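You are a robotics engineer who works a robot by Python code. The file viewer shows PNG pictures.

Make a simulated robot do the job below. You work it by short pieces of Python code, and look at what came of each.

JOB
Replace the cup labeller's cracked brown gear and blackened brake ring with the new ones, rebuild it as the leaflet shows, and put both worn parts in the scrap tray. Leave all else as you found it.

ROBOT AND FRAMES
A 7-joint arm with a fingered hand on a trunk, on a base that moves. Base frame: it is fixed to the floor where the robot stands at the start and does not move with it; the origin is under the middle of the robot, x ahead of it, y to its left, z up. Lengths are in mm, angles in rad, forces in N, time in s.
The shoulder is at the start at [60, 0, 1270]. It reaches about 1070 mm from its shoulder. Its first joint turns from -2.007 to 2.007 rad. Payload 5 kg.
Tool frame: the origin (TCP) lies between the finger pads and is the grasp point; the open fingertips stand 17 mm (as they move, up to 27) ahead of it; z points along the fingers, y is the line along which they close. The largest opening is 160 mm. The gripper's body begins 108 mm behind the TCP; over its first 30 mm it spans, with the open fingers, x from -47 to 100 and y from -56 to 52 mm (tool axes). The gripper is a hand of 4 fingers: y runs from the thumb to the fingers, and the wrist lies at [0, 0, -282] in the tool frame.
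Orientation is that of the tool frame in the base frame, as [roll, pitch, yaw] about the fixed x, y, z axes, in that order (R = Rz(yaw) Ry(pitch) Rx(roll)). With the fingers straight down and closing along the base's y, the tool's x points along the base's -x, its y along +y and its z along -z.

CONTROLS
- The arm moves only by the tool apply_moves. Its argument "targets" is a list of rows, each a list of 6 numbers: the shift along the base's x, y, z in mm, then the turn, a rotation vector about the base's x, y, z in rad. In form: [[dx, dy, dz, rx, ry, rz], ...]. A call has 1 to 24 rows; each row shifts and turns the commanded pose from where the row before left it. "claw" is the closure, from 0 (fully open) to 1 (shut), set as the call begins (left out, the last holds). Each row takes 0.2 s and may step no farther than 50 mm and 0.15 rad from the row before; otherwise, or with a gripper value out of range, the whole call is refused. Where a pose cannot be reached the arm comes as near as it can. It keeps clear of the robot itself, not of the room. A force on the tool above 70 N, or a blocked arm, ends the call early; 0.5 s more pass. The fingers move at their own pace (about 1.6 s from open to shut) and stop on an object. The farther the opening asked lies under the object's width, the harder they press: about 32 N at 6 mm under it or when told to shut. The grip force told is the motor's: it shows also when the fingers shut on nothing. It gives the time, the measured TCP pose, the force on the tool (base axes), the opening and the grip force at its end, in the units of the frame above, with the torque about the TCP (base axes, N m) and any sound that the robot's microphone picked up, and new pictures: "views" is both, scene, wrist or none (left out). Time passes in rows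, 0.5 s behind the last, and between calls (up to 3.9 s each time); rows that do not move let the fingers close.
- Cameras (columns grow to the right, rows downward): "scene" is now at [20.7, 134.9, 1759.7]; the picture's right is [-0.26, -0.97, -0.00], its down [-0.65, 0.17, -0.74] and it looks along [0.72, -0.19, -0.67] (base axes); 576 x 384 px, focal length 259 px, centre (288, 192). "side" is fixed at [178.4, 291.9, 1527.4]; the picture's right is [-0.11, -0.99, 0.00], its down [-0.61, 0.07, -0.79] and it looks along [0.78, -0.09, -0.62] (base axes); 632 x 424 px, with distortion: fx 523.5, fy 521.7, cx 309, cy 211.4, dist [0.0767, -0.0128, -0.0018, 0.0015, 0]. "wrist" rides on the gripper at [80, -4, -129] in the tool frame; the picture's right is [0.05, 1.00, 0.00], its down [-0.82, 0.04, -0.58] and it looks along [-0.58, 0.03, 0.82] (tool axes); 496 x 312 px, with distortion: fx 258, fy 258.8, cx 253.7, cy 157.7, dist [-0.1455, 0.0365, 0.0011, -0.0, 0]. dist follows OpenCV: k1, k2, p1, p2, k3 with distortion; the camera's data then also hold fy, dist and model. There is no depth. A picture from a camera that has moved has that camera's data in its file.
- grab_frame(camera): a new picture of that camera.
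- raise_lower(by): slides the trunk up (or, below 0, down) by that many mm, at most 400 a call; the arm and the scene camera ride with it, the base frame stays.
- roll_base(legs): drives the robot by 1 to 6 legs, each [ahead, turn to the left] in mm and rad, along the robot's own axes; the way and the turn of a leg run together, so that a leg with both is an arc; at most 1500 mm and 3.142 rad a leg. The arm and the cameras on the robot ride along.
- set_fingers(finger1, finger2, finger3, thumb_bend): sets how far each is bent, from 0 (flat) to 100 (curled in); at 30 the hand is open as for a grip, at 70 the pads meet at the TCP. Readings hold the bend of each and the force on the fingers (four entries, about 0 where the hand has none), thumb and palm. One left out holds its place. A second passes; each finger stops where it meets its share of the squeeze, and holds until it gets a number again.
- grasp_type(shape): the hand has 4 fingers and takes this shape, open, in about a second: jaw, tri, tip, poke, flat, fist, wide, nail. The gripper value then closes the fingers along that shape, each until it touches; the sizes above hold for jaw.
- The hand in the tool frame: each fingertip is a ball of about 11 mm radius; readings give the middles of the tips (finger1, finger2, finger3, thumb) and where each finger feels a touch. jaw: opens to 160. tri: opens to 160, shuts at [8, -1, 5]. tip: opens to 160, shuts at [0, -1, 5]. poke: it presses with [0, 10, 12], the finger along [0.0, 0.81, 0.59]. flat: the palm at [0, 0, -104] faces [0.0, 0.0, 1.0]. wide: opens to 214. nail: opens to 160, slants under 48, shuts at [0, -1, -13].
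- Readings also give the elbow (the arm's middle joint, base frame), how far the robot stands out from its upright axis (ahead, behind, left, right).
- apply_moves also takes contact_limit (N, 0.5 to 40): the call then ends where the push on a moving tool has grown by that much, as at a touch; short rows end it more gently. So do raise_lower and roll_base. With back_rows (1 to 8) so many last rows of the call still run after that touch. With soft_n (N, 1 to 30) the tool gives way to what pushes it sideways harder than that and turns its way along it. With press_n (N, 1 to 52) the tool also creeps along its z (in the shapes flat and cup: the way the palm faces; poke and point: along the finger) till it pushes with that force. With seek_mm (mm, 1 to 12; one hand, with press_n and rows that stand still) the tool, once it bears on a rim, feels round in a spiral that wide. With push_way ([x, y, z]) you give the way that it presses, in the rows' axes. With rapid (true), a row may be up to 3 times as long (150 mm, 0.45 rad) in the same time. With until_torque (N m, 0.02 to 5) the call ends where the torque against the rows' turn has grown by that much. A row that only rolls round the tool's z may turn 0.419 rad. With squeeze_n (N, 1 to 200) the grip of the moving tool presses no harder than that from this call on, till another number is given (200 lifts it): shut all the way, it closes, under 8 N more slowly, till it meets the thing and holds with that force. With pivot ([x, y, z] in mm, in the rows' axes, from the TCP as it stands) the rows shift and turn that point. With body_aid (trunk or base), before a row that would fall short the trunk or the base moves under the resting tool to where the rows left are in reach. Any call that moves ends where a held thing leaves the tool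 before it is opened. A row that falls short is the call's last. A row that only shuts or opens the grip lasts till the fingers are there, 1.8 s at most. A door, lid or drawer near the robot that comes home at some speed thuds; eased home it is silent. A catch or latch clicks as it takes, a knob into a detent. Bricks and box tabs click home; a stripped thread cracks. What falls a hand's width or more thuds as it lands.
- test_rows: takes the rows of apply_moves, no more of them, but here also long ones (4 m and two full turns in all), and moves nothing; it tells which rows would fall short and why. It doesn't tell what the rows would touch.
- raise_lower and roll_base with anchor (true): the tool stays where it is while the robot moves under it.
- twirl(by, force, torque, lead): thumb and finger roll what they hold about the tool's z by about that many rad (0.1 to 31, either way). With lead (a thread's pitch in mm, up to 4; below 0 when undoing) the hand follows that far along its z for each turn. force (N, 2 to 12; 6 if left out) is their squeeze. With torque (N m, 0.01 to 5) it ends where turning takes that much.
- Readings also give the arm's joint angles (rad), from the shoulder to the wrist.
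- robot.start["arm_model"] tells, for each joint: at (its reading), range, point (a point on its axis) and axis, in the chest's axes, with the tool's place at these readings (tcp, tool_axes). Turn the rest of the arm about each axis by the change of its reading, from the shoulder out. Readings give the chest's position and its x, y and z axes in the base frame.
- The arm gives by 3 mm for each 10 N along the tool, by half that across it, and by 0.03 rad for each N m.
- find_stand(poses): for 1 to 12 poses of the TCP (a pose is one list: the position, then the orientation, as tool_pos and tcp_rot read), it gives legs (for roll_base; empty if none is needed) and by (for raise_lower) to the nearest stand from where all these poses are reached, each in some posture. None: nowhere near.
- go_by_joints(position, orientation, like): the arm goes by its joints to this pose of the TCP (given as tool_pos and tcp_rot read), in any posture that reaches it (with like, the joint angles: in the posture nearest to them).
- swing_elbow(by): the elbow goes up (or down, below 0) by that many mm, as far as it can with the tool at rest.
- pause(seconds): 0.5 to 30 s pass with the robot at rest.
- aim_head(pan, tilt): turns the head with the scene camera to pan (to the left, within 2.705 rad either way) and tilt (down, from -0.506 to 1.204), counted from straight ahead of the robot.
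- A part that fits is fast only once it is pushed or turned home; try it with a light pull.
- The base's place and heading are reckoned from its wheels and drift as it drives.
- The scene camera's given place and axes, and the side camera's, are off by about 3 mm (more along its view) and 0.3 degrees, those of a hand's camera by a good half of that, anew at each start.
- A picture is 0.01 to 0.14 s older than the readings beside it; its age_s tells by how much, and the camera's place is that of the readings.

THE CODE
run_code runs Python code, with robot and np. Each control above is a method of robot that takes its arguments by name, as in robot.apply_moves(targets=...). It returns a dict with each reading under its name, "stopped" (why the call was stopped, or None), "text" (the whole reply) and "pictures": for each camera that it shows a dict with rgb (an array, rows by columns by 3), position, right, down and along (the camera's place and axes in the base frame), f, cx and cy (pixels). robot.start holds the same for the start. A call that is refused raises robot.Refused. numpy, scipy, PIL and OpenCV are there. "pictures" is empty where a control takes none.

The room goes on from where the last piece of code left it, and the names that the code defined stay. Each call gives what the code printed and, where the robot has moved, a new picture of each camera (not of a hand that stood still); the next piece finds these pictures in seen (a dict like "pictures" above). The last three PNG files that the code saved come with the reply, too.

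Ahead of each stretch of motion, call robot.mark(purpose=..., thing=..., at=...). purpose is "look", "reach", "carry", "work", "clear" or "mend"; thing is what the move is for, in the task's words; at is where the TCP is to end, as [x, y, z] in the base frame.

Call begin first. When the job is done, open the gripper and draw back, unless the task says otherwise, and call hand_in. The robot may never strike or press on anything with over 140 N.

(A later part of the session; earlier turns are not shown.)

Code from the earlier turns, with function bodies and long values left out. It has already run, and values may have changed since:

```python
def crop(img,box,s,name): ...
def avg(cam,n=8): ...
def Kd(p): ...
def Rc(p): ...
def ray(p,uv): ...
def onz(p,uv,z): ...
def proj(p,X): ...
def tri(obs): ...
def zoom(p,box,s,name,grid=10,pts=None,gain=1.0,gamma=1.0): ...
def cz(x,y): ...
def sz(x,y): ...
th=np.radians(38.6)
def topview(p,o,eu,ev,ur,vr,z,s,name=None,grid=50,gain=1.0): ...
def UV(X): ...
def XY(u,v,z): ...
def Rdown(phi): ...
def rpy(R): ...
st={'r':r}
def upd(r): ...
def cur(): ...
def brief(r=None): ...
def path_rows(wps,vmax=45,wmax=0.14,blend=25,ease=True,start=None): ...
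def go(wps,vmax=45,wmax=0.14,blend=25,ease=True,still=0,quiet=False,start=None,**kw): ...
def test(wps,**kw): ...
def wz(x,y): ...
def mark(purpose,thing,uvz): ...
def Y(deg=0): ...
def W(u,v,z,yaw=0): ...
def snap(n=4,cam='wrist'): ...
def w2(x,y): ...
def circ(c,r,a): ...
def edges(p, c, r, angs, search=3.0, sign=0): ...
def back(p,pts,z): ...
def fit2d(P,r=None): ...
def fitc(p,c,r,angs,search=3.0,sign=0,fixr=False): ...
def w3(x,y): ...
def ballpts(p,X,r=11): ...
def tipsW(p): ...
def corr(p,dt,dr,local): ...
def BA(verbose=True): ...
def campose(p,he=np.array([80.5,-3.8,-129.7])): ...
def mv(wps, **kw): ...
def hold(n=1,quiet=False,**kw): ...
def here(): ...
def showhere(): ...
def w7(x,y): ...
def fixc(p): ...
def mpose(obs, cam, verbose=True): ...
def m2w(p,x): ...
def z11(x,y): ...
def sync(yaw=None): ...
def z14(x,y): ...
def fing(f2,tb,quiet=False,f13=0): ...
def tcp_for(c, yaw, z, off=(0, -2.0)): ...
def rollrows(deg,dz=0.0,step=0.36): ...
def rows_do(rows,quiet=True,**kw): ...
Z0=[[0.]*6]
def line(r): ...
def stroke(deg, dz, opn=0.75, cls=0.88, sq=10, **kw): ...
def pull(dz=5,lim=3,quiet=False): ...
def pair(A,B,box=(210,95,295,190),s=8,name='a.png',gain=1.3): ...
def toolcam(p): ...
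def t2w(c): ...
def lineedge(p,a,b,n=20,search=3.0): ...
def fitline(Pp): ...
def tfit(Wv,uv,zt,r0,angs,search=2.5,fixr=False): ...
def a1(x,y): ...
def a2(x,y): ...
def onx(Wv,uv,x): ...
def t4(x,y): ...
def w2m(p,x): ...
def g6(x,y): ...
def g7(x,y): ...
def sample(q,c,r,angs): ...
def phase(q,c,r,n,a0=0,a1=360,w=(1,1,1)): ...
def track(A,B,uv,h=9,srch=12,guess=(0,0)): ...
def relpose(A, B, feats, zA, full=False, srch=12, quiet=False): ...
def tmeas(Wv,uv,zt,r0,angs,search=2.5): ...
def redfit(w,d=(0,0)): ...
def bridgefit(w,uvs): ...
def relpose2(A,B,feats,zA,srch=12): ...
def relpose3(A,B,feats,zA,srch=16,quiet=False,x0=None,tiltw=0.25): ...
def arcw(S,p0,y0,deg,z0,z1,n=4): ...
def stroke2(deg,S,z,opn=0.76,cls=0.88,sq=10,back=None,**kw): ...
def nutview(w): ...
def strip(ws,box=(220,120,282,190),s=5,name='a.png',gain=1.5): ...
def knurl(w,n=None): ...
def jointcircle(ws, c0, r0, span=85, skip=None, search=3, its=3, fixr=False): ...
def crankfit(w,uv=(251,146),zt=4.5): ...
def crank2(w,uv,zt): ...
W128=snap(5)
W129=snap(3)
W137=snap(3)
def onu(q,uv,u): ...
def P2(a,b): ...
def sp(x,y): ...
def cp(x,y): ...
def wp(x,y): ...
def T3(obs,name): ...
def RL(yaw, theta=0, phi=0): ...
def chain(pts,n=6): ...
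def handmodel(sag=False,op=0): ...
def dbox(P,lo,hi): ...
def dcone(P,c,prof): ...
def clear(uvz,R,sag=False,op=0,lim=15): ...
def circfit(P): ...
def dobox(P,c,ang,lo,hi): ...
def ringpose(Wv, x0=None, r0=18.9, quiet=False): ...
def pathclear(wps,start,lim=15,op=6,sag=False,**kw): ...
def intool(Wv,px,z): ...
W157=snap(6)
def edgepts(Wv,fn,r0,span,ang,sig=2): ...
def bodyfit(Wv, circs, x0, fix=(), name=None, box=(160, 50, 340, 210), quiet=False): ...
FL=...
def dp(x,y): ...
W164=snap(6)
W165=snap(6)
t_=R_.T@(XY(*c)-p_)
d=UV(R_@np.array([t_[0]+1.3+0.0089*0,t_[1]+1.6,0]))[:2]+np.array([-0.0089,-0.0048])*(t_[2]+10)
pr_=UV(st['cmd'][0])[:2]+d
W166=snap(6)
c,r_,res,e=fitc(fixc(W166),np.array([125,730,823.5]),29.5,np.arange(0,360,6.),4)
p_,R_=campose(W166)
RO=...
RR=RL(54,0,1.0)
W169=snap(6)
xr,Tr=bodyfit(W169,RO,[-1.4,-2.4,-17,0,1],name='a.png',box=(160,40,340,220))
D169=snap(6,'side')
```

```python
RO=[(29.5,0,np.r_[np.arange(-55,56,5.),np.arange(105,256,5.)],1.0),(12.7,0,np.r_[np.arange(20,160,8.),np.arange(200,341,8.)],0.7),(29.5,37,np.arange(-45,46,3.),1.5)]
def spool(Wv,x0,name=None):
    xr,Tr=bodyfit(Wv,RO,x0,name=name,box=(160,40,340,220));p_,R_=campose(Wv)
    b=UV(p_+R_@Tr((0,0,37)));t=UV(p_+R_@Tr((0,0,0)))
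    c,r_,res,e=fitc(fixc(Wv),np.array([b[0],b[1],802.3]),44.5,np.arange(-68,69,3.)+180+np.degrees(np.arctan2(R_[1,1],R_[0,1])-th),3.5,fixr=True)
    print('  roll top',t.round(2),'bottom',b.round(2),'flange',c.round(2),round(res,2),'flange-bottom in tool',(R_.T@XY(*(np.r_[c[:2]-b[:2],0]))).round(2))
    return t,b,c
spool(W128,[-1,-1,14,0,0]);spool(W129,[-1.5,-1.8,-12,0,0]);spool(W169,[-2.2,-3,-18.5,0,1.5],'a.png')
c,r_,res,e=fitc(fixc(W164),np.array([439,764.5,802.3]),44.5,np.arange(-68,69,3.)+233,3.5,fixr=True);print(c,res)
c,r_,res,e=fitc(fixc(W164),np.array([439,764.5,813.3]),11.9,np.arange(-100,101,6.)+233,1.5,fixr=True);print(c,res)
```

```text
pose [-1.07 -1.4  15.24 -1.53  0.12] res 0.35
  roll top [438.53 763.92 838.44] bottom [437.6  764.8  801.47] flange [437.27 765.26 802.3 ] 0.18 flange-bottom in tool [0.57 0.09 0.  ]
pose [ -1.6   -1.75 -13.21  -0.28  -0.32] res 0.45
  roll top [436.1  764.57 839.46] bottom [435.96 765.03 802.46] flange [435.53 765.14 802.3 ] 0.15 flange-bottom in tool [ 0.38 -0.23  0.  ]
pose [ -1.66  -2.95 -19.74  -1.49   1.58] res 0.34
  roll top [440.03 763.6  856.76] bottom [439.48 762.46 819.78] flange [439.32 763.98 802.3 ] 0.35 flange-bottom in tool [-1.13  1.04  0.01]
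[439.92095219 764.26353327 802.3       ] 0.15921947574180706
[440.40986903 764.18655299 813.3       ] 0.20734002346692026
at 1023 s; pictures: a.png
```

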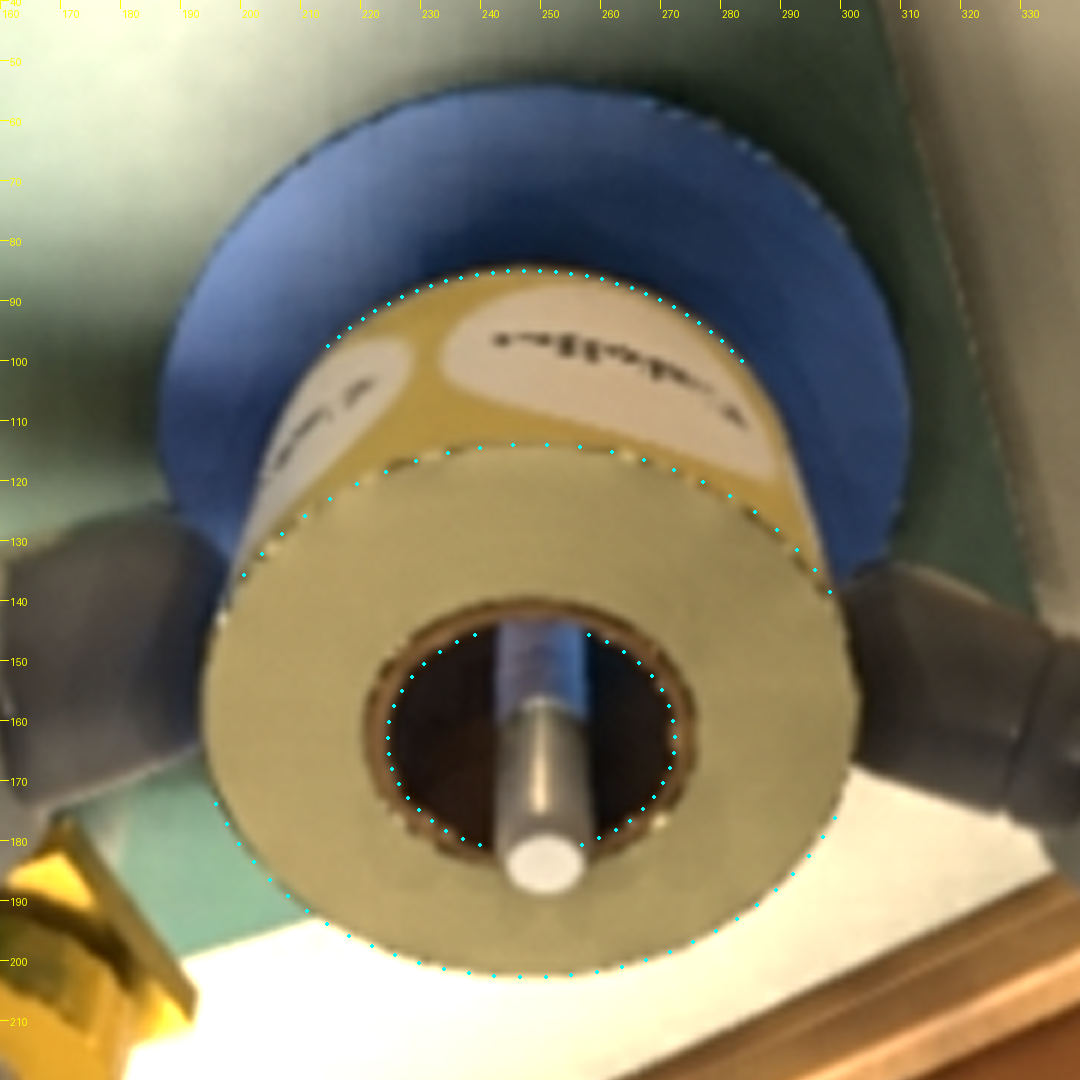

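```python
r=mv([W(436.05,767.7,834,RR)],vmax=3,ease=False)
W170=snap(6);showhere()
t_,b_,c_=spool(W170,[-1.7,-3,-20,-1,1.5],'a.png')
```

```text
t 1024.0 stop None | UV [434.8 767.6 835.6] yaw 53.3 zax [-0.008  0.021 -1.   ] | F [-0.1  0.2 -0.6] M [ 0.01 -0.01  0.  ] gap 54.1 grip 11.5
    finger forces: [0.0, 9.9, 0.0, 0.1, 9.8, 0.0]
    fingertips: [[29.6, 93.3, 3.8], [-0.3, 34.7, -8.2], [-29.8, 94.6, 3.8], [-0.5, -41.2, -7.2]]
    touch: [-, [0.2, 26.0, -7.9], -, [0.4, -30.5, -6.6]]
    joints allow a turn about the tool's z of: [5.76, -1.92]
true UV [435.33 766.99 834.12] yaw 53.3 zax [-0.0221  0.0057 -0.9997]
pose [ -1.69  -2.94 -19.73  -1.57   1.68] res 0.33
  roll top [439.14 766.47 853.77] bottom [438.58 765.23 816.79] flange [438.76 764.86 802.3 ] 0.31 flange-bottom in tool [ 0.19 -0.36 -0.01]
at 1024 s; pictures: scene, wrist, side, a.png
```

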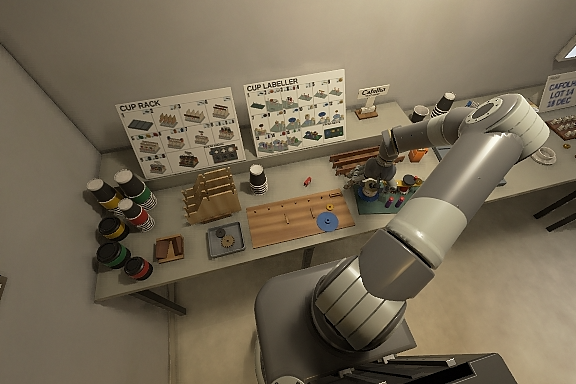

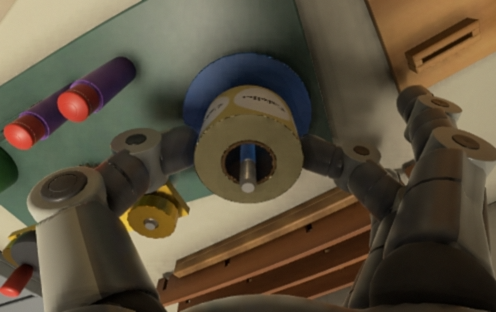

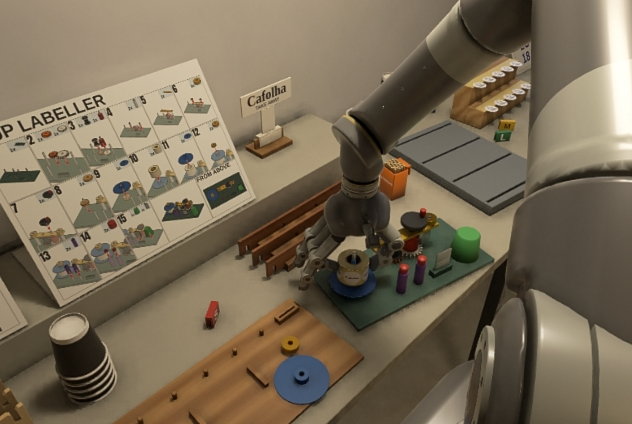

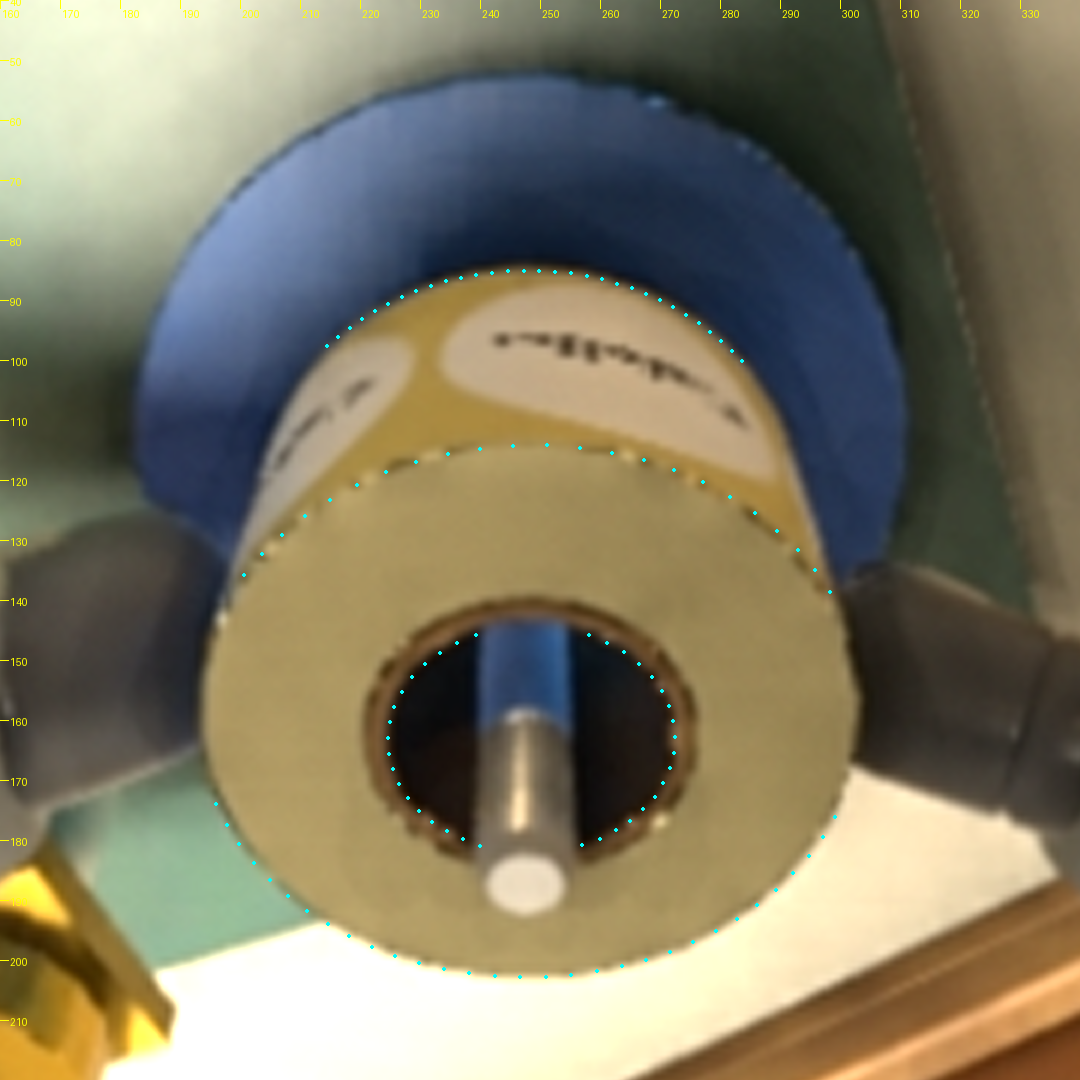

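```python
mark('work','label roll',(436.4,767.4,819))
r=mv([W(436.4,767.4,831,RR),W(436.4,767.4,818,RR)],vmax=2.5,blend=0,ease=False,contact_limit=4)
W171=snap(6);showhere()
t_,b_,c_=spool(W171,[-1.7,-3,-20,-1,1.5],'a.png')
D171=snap(6,'side');zoom(D171,(320,235,395,310),11,'b.png',gain=1.5)
```

```text
t 1025.1 stop stopped in row 3: the force on the tool changed by as much as was asked; the commanded pose now lies on the row's line, as far along as the tool got | UV [435.3 767.8 835.1] yaw 53.2 zax [-0.006  0.022 -1.   ] | F [-0.4 -0.2  0.2] M [0.04 0.02 0.02] gap 53.4 grip 12.1
    finger forces: [0.0, 9.9, 0.1, 0.0, 9.9, 0.0]
    fingertips: [[29.6, 93.3, 3.8], [-0.3, 34.7, -8.2], [-29.8, 94.6, 3.8], [-0.3, -39.0, -6.8]]
    touch: [-, [0.4, 27.2, -8.0], -, [-0.2, -30.2, -6.8]]
    joints allow a turn about the tool's z of: [5.76, -1.92]
    stopped in row 3: the force on the tool changed by as much as was asked; the commanded pose now lies on the row's line, as far along as the tool got
true UV [436.73 767.07 832.17] yaw 53.31 zax [-0.0213  0.0074 -0.9997]
pose [ -1.66  -2.86 -20.18  -1.51   1.6 ] res 0.32
  roll top [440.44 766.55 852.27] bottom [439.89 765.42 815.29] flange [439.52 764.45 802.3 ] 0.33 flange-bottom in tool [ 1.   -0.28  0.  ]
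at 1025 s; pictures: scene, wrist, side, a.png, b.png
```

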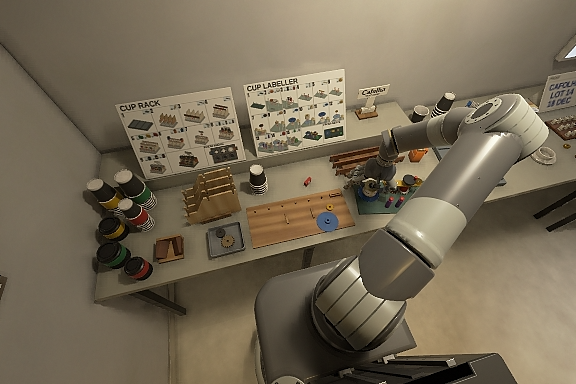

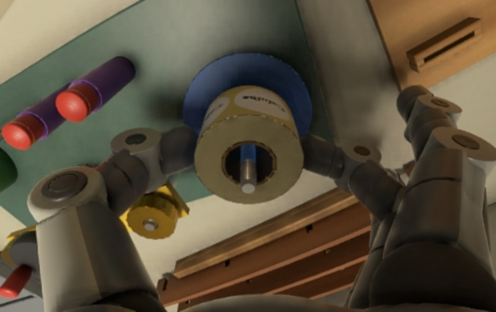

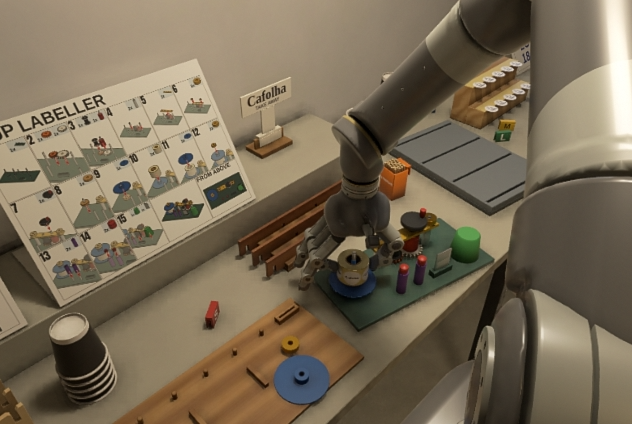

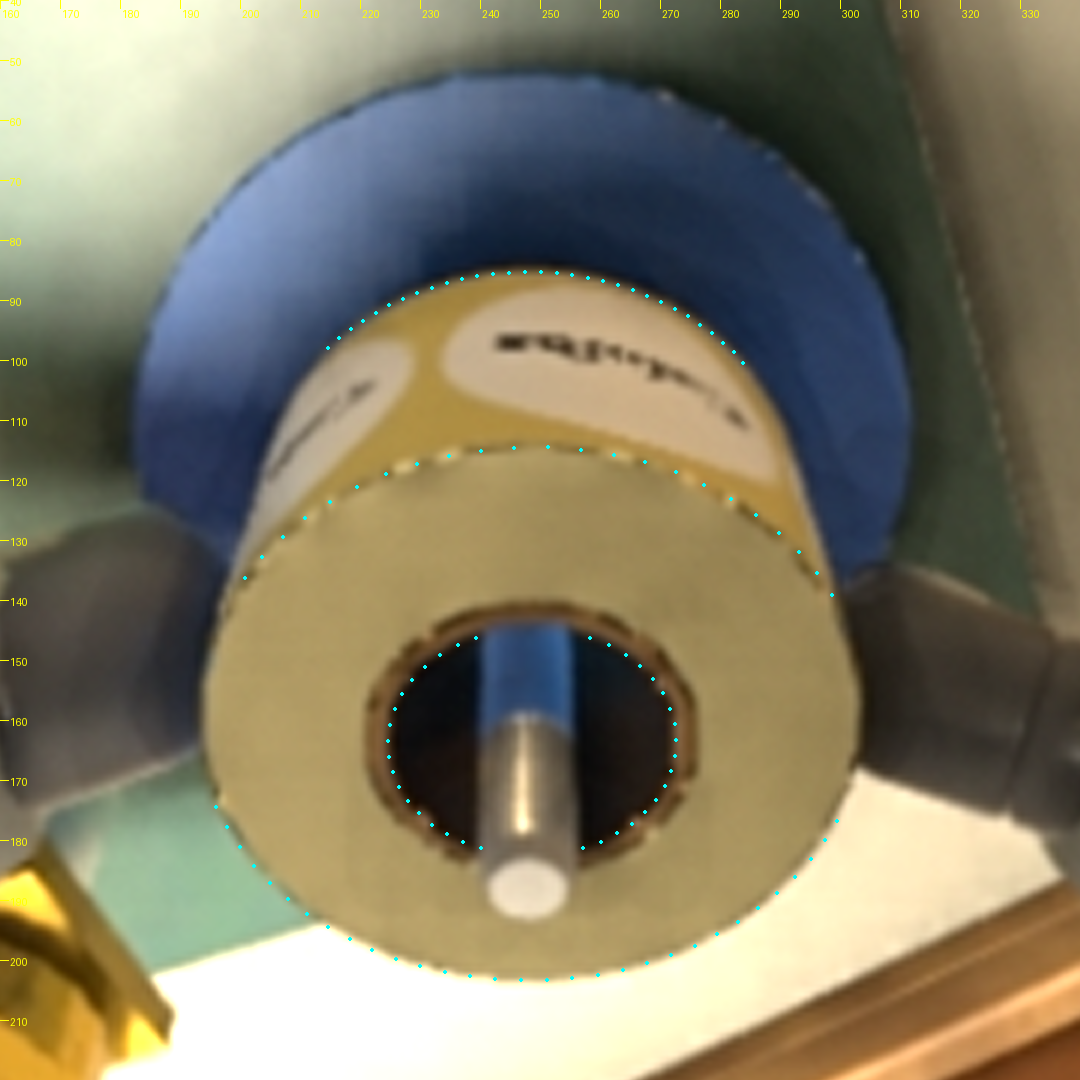

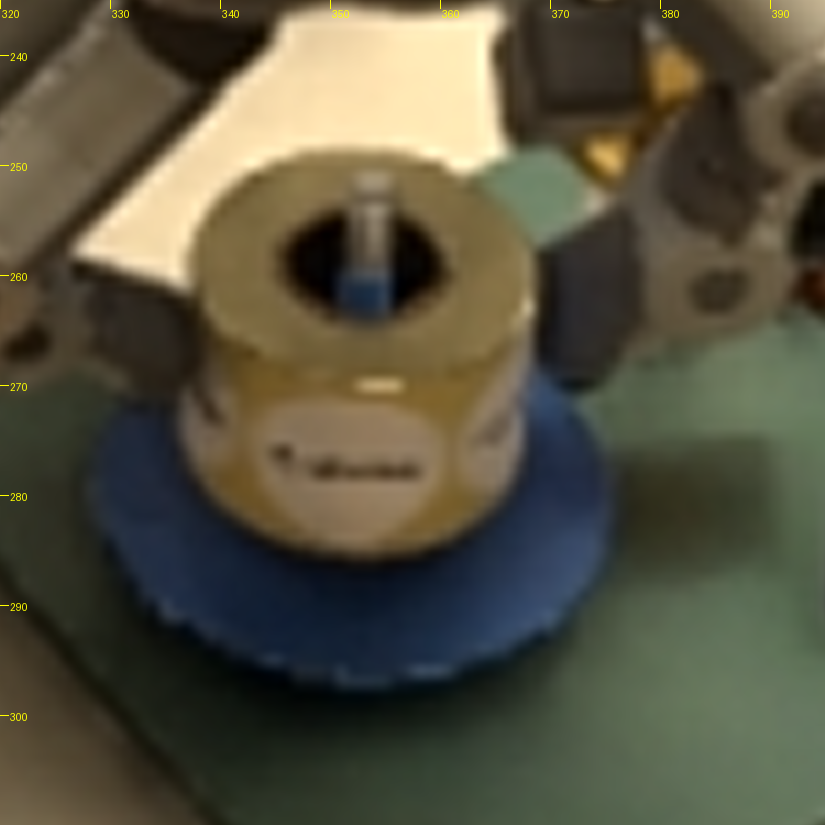

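```python
for Wv,px in ((W171,(248.0,188.0)),(W170,(247.6,187.4)),(W169,(250.9,184.0)),(W164,(251.2,169.4))):
    print([intool(Wv,px,z)[1].round(2) for z in (871.5,872.5,873.5)])
st['cmd']=W(436.4,767.4,833,RR)
r=mv([W(435.9,766.3,833.2,RR)],vmax=3,ease=False)
W172=snap(6);showhere()
t_,b_,c_=spool(W172,[-1.7,-3,-20,-1,1.5],'a.png')
```

```text
[array([440.42, 765.7 , 871.5 ]), array([439.92, 764.97, 872.5 ]), array([439.43, 764.24, 873.5 ])]
[array([439.97, 766.68, 871.5 ]), array([439.47, 765.96, 872.5 ]), array([438.98, 765.23, 873.5 ])]
[array([439.79, 765.11, 871.5 ]), array([439.32, 764.39, 872.5 ]), array([438.84, 763.68, 873.5 ])]
[array([441.23, 765.7 , 871.5 ]), array([440.79, 765.07, 872.5 ]), array([440.35, 764.44, 873.5 ])]
t 1025.6 stop None | UV [436.9 764.7 834.5] yaw 53.2 zax [-0.006  0.022 -1.   ] | F [-0.9 -0.3 -1.2] M [ 0.01 -0.01  0.  ] gap 53.4 grip 12.1
    finger forces: [0.0, 9.6, 0.1, 0.1, 9.5, 0.1]
    fingertips: [[29.6, 93.3, 3.8], [-0.3, 34.7, -8.2], [-29.8, 94.6, 3.8], [-0.5, -40.4, -6.9]]
    touch: [-, [0.5, 26.5, -7.2], -, [-0.7, -30.4, -7.2]]
    joints allow a turn about the tool's z of: [5.76, -1.92]
true UV [436.35 764.49 832.99] yaw 53.28 zax [-0.0213  0.0077 -0.9997]
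pose [ -1.67  -2.93 -19.98  -1.43   1.51] res 0.34
  roll top [440.13 763.92 852.89] bottom [439.57 762.88 815.91] flange [439.8  763.33 802.3 ] 0.39 flange-bottom in tool [-0.49  0.08 -0.  ]
at 1026 s; pictures: scene, wrist, side, a.png
```

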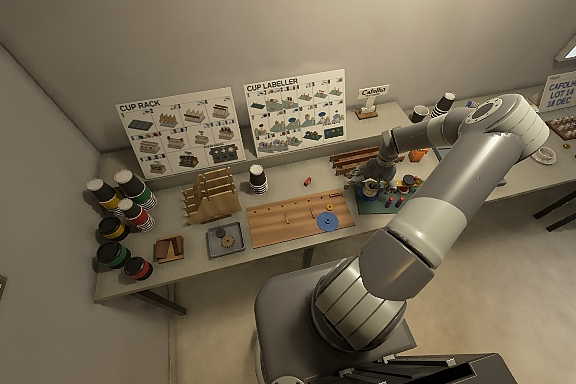

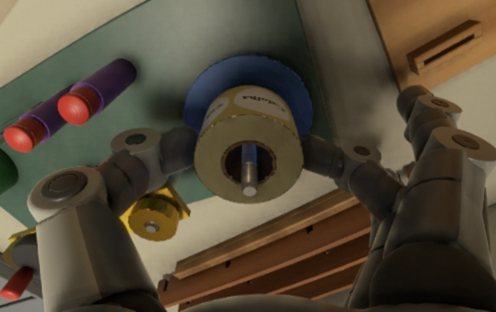

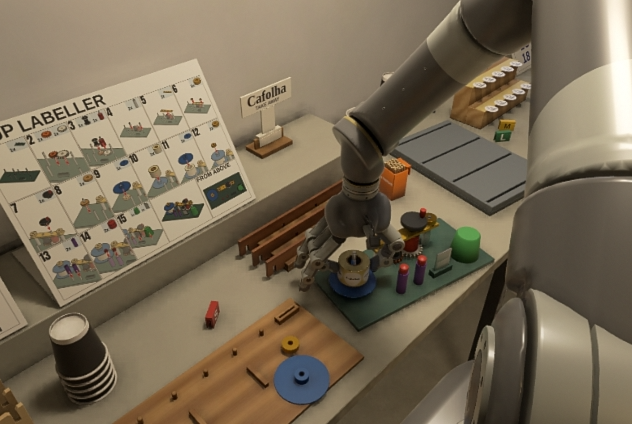

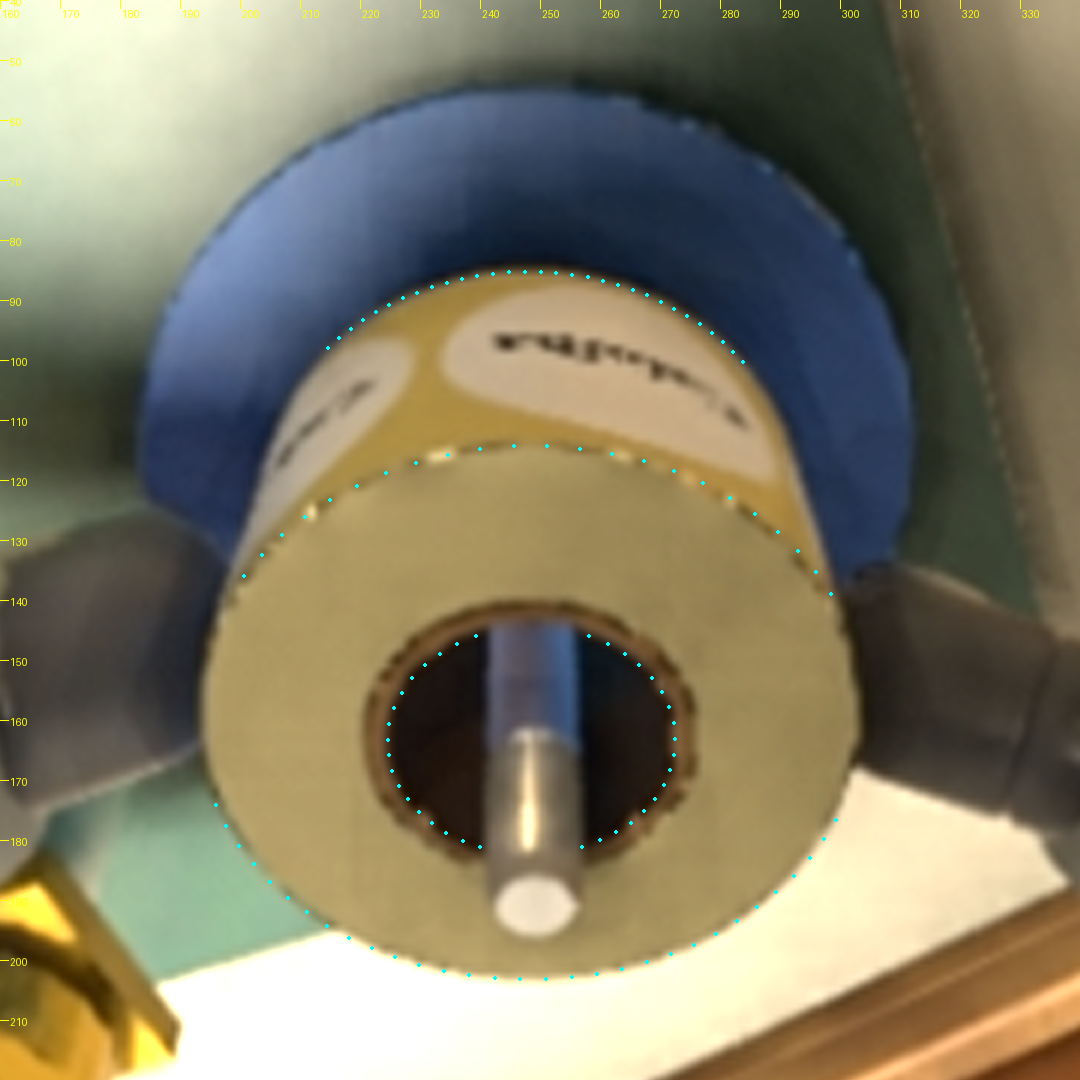

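```python
r=rows_do([[0,0,-2.0,0,0,0]]*7,quiet=False,contact_limit=4)
W173=snap(6);showhere()
t_,b_,c_=spool(W173,[-1.7,-3,-20,-1,1.5],'a.png')
```

```text
t 1028.0 stop stopped in row 7: the force on the tool changed by as much as was asked; the commanded pose now lies on the row's line, as far along as the tool got | UV [435.1 765.8 821.6] yaw 53.2 zax [-0.006  0.022 -1.   ] | F [-0.6 -0.4 -0.8] M [-0.   -0.04 -0.02] gap 51.1 grip 11.9
    finger forces: [0.0, 8.0, 0.0, 0.1, 7.9, 0.1]
    fingertips: [[29.6, 93.3, 3.8], [0.0, 32.3, -8.4], [-29.8, 94.6, 3.8], [0.5, -37.6, -10.1]]
    touch: [-, [0.1, 27.4, -8.0], -, [0.2, -30.8, -2.2]]
    joints allow a turn about the tool's z of: [5.76, -1.92]
    stopped in row 7: the force on the tool changed by as much as was asked; the commanded pose now lies on the row's line, as far along as the tool got
true UV [436.98 765.62 820.78] yaw 53.3 zax [-0.0213  0.0076 -0.9997]
pose [ -1.2   -2.31 -22.23   0.06   3.59] res 0.4
  roll top [440.02 765.04 842.95] bottom [441.12 763.96 805.98] flange [440.48 764.34 802.3 ] 0.31 flange-bottom in tool [0.08 0.74 0.02]
at 1028 s; pictures: scene, wrist, side, a.png
```

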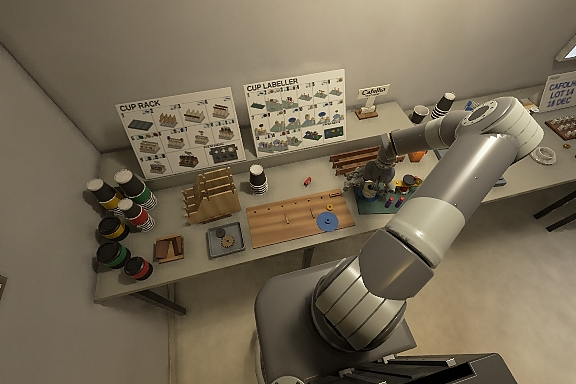

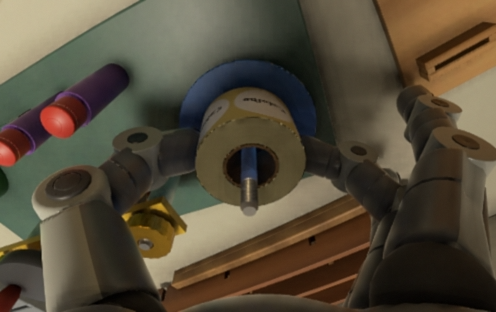

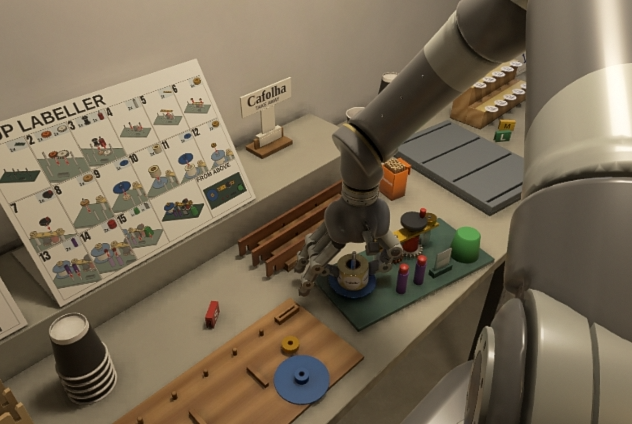

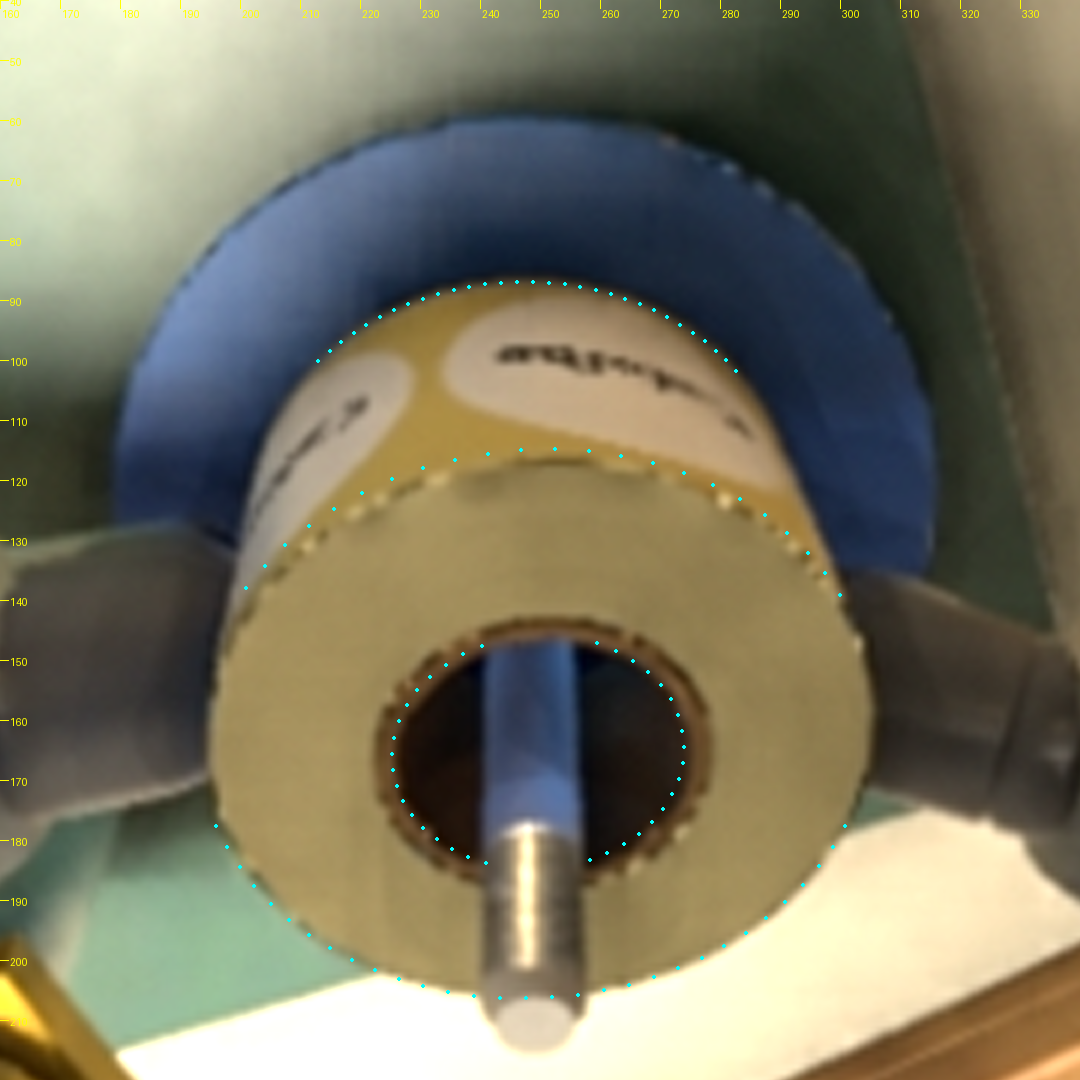

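```python
st['cmd']=W(436.2,766.2,820.5,RR)
mark('clear','label roll',(436.2,766.2,900))
r=hold(2,claw=0.585)
W174=snap(6);showhere()
t_,b_,c_=spool(W174,[-2,-2.3,-19.5,0,1],'a.png')
r=mv([W(436.4,766.2,856,54)],vmax=20,quiet=True)
W175=snap(6);showhere()
t_,b_,c_=spool(W175,[-2,-2.3,15.5,0,0],'b.png')
D175=snap(6,'side');zoom(D175,(320,235,395,310),11,'c.png',gain=1.5)
```

```text
t 1029.9 stop None | UV [435.2 765.9 822. ] yaw 53.2 zax [-0.006  0.022 -1.   ] | F [-0.3 -0.2  0.1] M [-0.01 -0.02  0.01] gap 66.2 grip 0.1
    mean force: [0.15, 0.01, -0.03]
    finger forces: [0.1, 0.1, 0.0, 0.0, 0.0, 0.0]
    fingertips: [[30.0, 123.5, -12.6], [0.7, 42.7, 2.3], [-30.3, 121.9, -11.4], [0.3, -45.7, 0.9]]
    joints allow a turn about the tool's z of: [5.76, -1.92]
true UV [436.98 765.69 821.2 ] yaw 53.3 zax [-0.0207  0.0076 -0.9998]
pose [ -1.7   -2.18 -20.62  -0.77   1.7 ] res 0.37
  roll top [440.16 765.59 841.76] bottom [439.98 764.81 804.77] flange [440.3  764.45 802.3 ] 0.26 flange-bottom in tool [ 0.1  -0.47 -0.01]
true UV [436.86 766.17 855.4 ] yaw 53.22 zax [-8.4e-03 -3.0e-04 -1.0e+00]
pose [-2.34 -2.44 16.2  -0.7   0.49] res 0.44
  roll top [440.08 766.58 839.17] bottom [439.75 766.02 802.18] flange [439.69 765.23 802.3 ] 0.38 flange-bottom in tool [ 0.67 -0.42  0.  ]
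at 1031 s; pictures: scene, wrist, side, a.png, b.png, c.png
```

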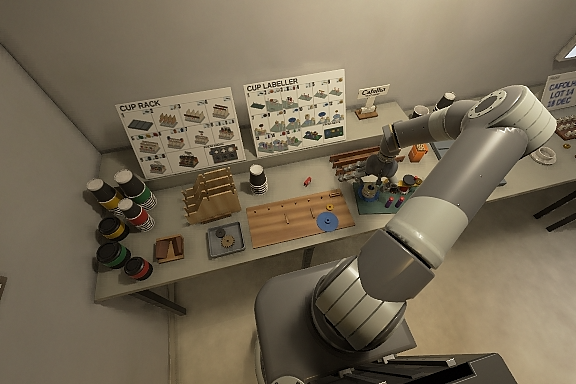

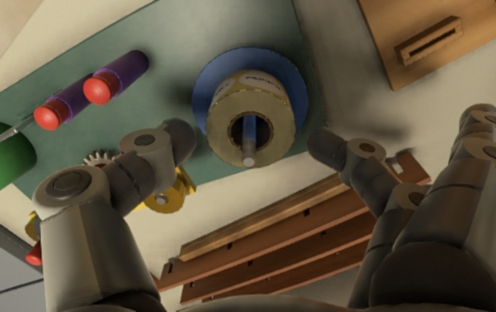

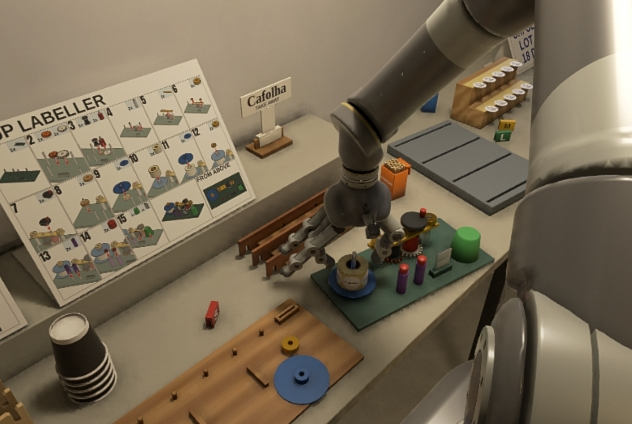

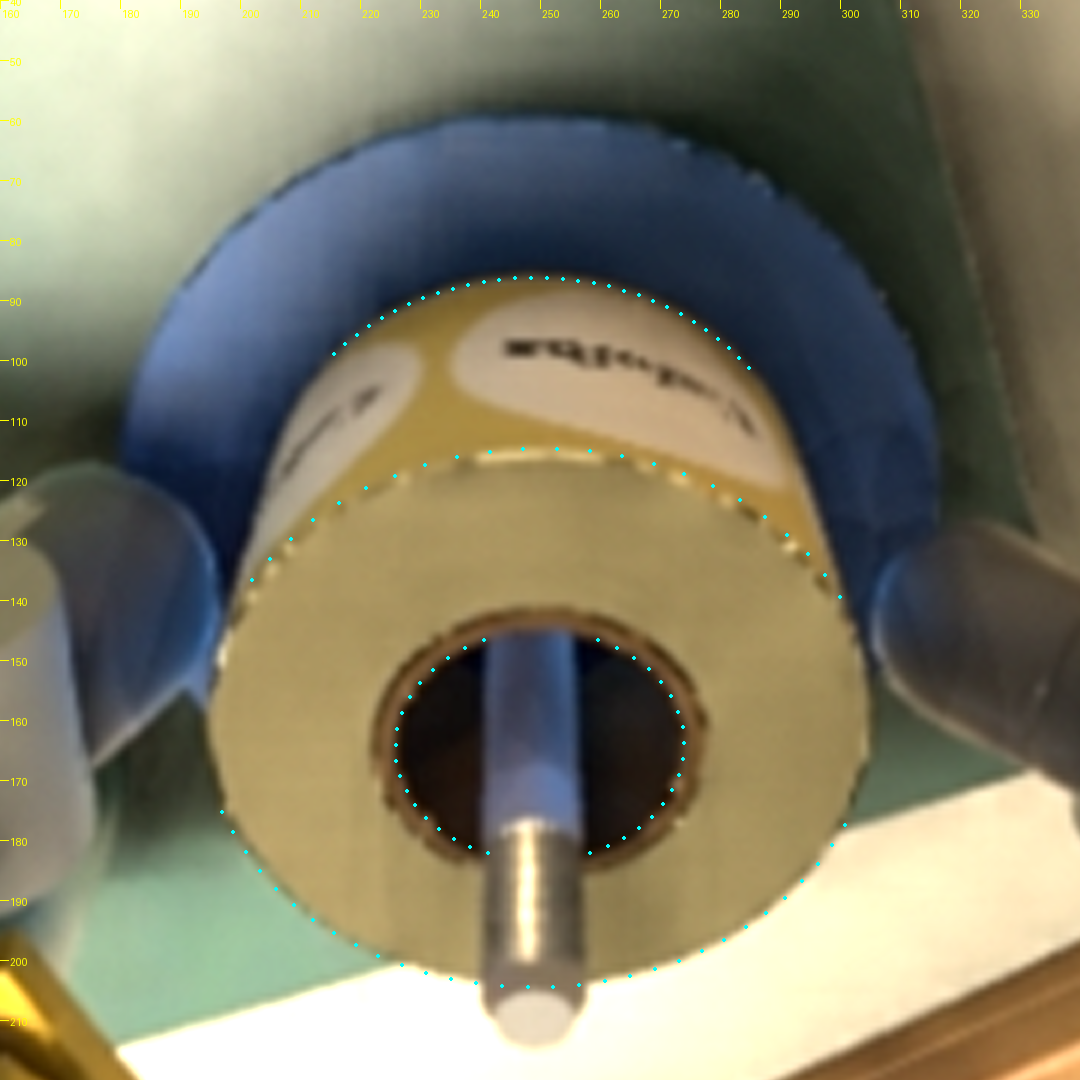

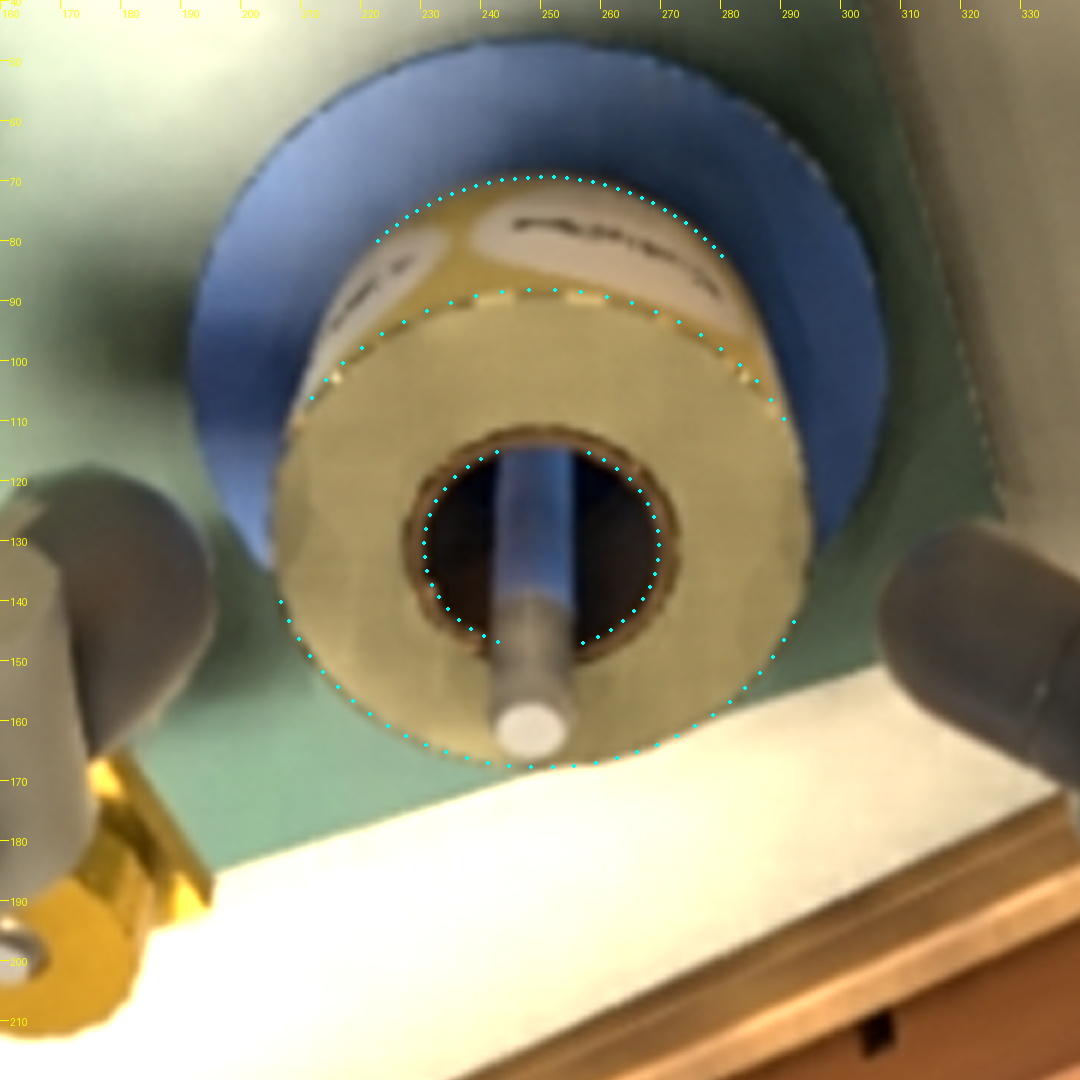

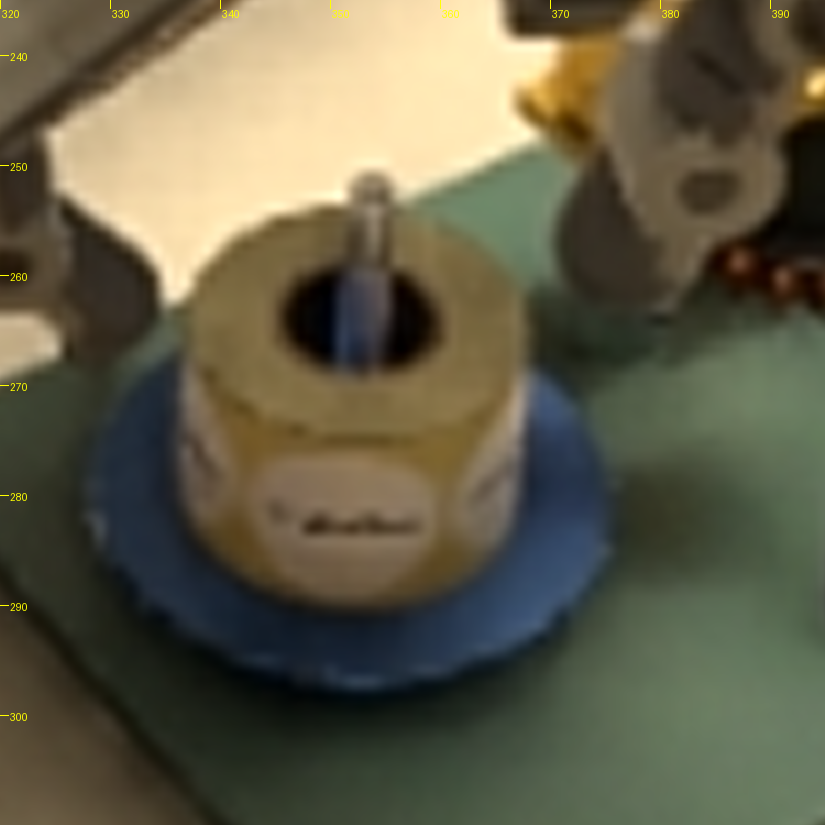

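```python
mark('reach','upper flange',(224.5,685.5,799))
r=mv([W(436.4,766.2,905,54)],vmax=40,ease=False,quiet=True) if False else None
rows=path_rows([W(436.4,766.2,908,54),W(245,692,880,54),W(224.5,685.5,822,54)],vmax=42,blend=18,start=st['cmd']);print(np.round(rows,1)[:,:3])
r=rows_do(rows[:2]);r=rows_do(rows[2:],quiet=False,claw=0.79) if False else rows_do(rows[2:],quiet=False,claw=0.79)
W176=snap(6);showhere()
xf,Tf=bodyfit(W176,[(44.5,11,np.r_[np.arange(-80,81,4.),np.arange(152,209,2.)],4),(4.4,0,np.arange(0,360,12.),2),(11.9,0,np.arange(0,360,8.),2)],[-2,-2.3,20,0,0],name='a.png',box=(160,40,340,200))
```

```text
[[  0.    0.   21.3]
 [-13.6   7.9  28.5]
 [-33.2  19.3  -5.2]
 [-33.2  19.3  -5.2]
 [-33.2  19.3  -5.2]
 [-33.2  19.3  -5.2]
 [-31.1  18.3 -11.3]
 [-12.9   8.4 -35.3]
 [ -5.    3.4 -16.3]]
t 1033.7 stop None | UV [224.4 684.9 822.2] yaw 53.2 zax [-0.01   0.001 -1.   ] | F [-0.8  0.5  0.7] M [-0.01  0.03  0.  ] gap 34.4 grip 0.1
    finger forces: [0.0, 0.1, 0.0, 0.0, 0.0, 0.1]
    fingertips: [[29.4, 124.1, -14.2], [-0.1, 26.8, -11.9], [-29.0, 125.2, -14.9], [0.2, -28.9, -14.2]]
    joints allow a turn about the tool's z of: [5.76, -2.793]
true UV [224.12 684.88 822.01] yaw 53.29 zax [-0.0078 -0.0051 -1.    ]
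pose [-1.69 -2.86 20.13 -0.48  0.49] res 0.32
at 1034 s; pictures: scene, wrist, side, a.png
```

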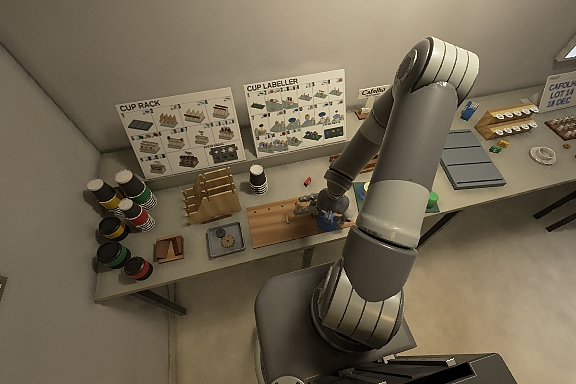

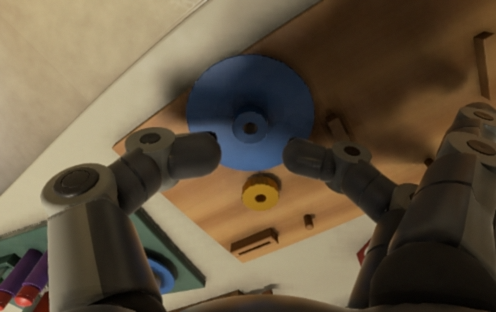

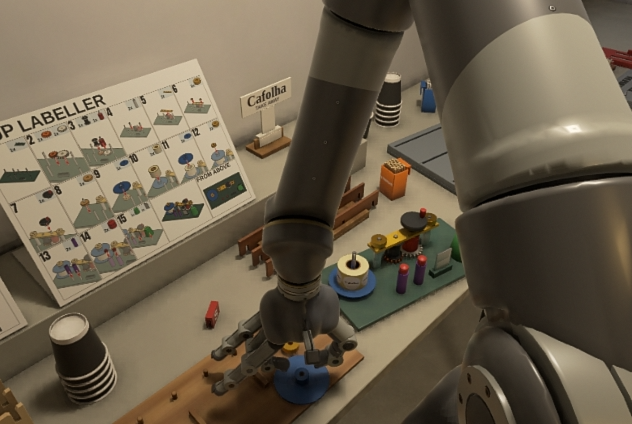

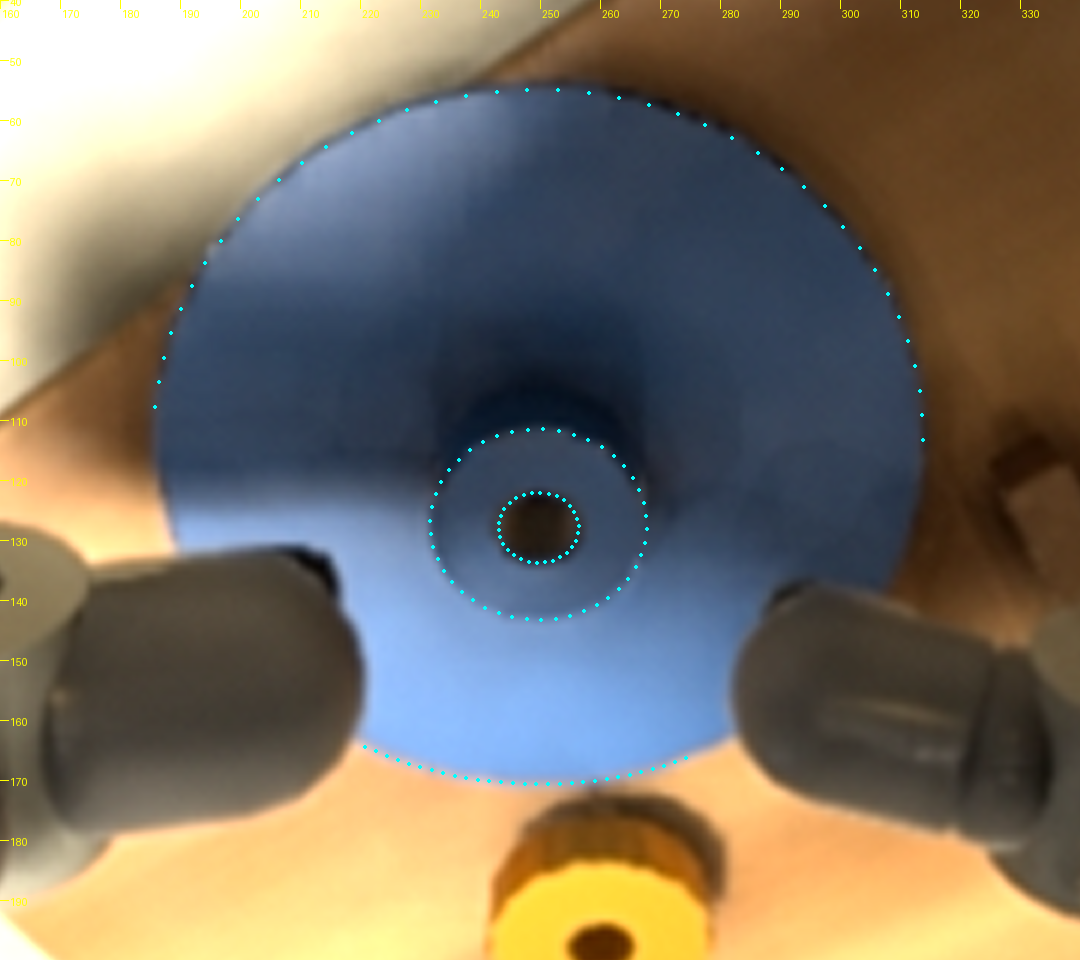

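```python
pf=np.array([225.4,685.9])
r=mv([W(pf[0],pf[1],808,54),W(pf[0],pf[1],798.8,54)],vmax=9,blend=3)
W177=snap(6);showhere()
xf,Tf=bodyfit(W177,FL,[-1.5,-2.3,-3,0,0])
pair(W157,W177,(205,100,295,185),8,'a.png',gain=1.8)
```

```text
t 1034.7 stop None | UV [224.8 685.1 798.9] yaw 53.2 zax [-0.01   0.001 -1.   ] | F [0.2 0.1 1. ] M [-0.    0.01  0.02] gap 34.4 grip 0.0
    finger forces: [0.0, 0.1, 0.1, 0.0, 0.0, 0.0]
    fingertips: [[29.4, 124.1, -14.2], [-0.1, 26.8, -11.9], [-29.0, 125.2, -14.9], [0.2, -28.9, -14.2]]
    joints allow a turn about the tool's z of: [5.76, -2.967]
true UV [223.79 684.42 799.96] yaw 53.34 zax [-0.0063 -0.007  -1.    ]
pose [ 0.02 -2.14 -2.33 -0.29  0.07] res 0.4
at 1035 s; pictures: scene, wrist, side, a.png
```

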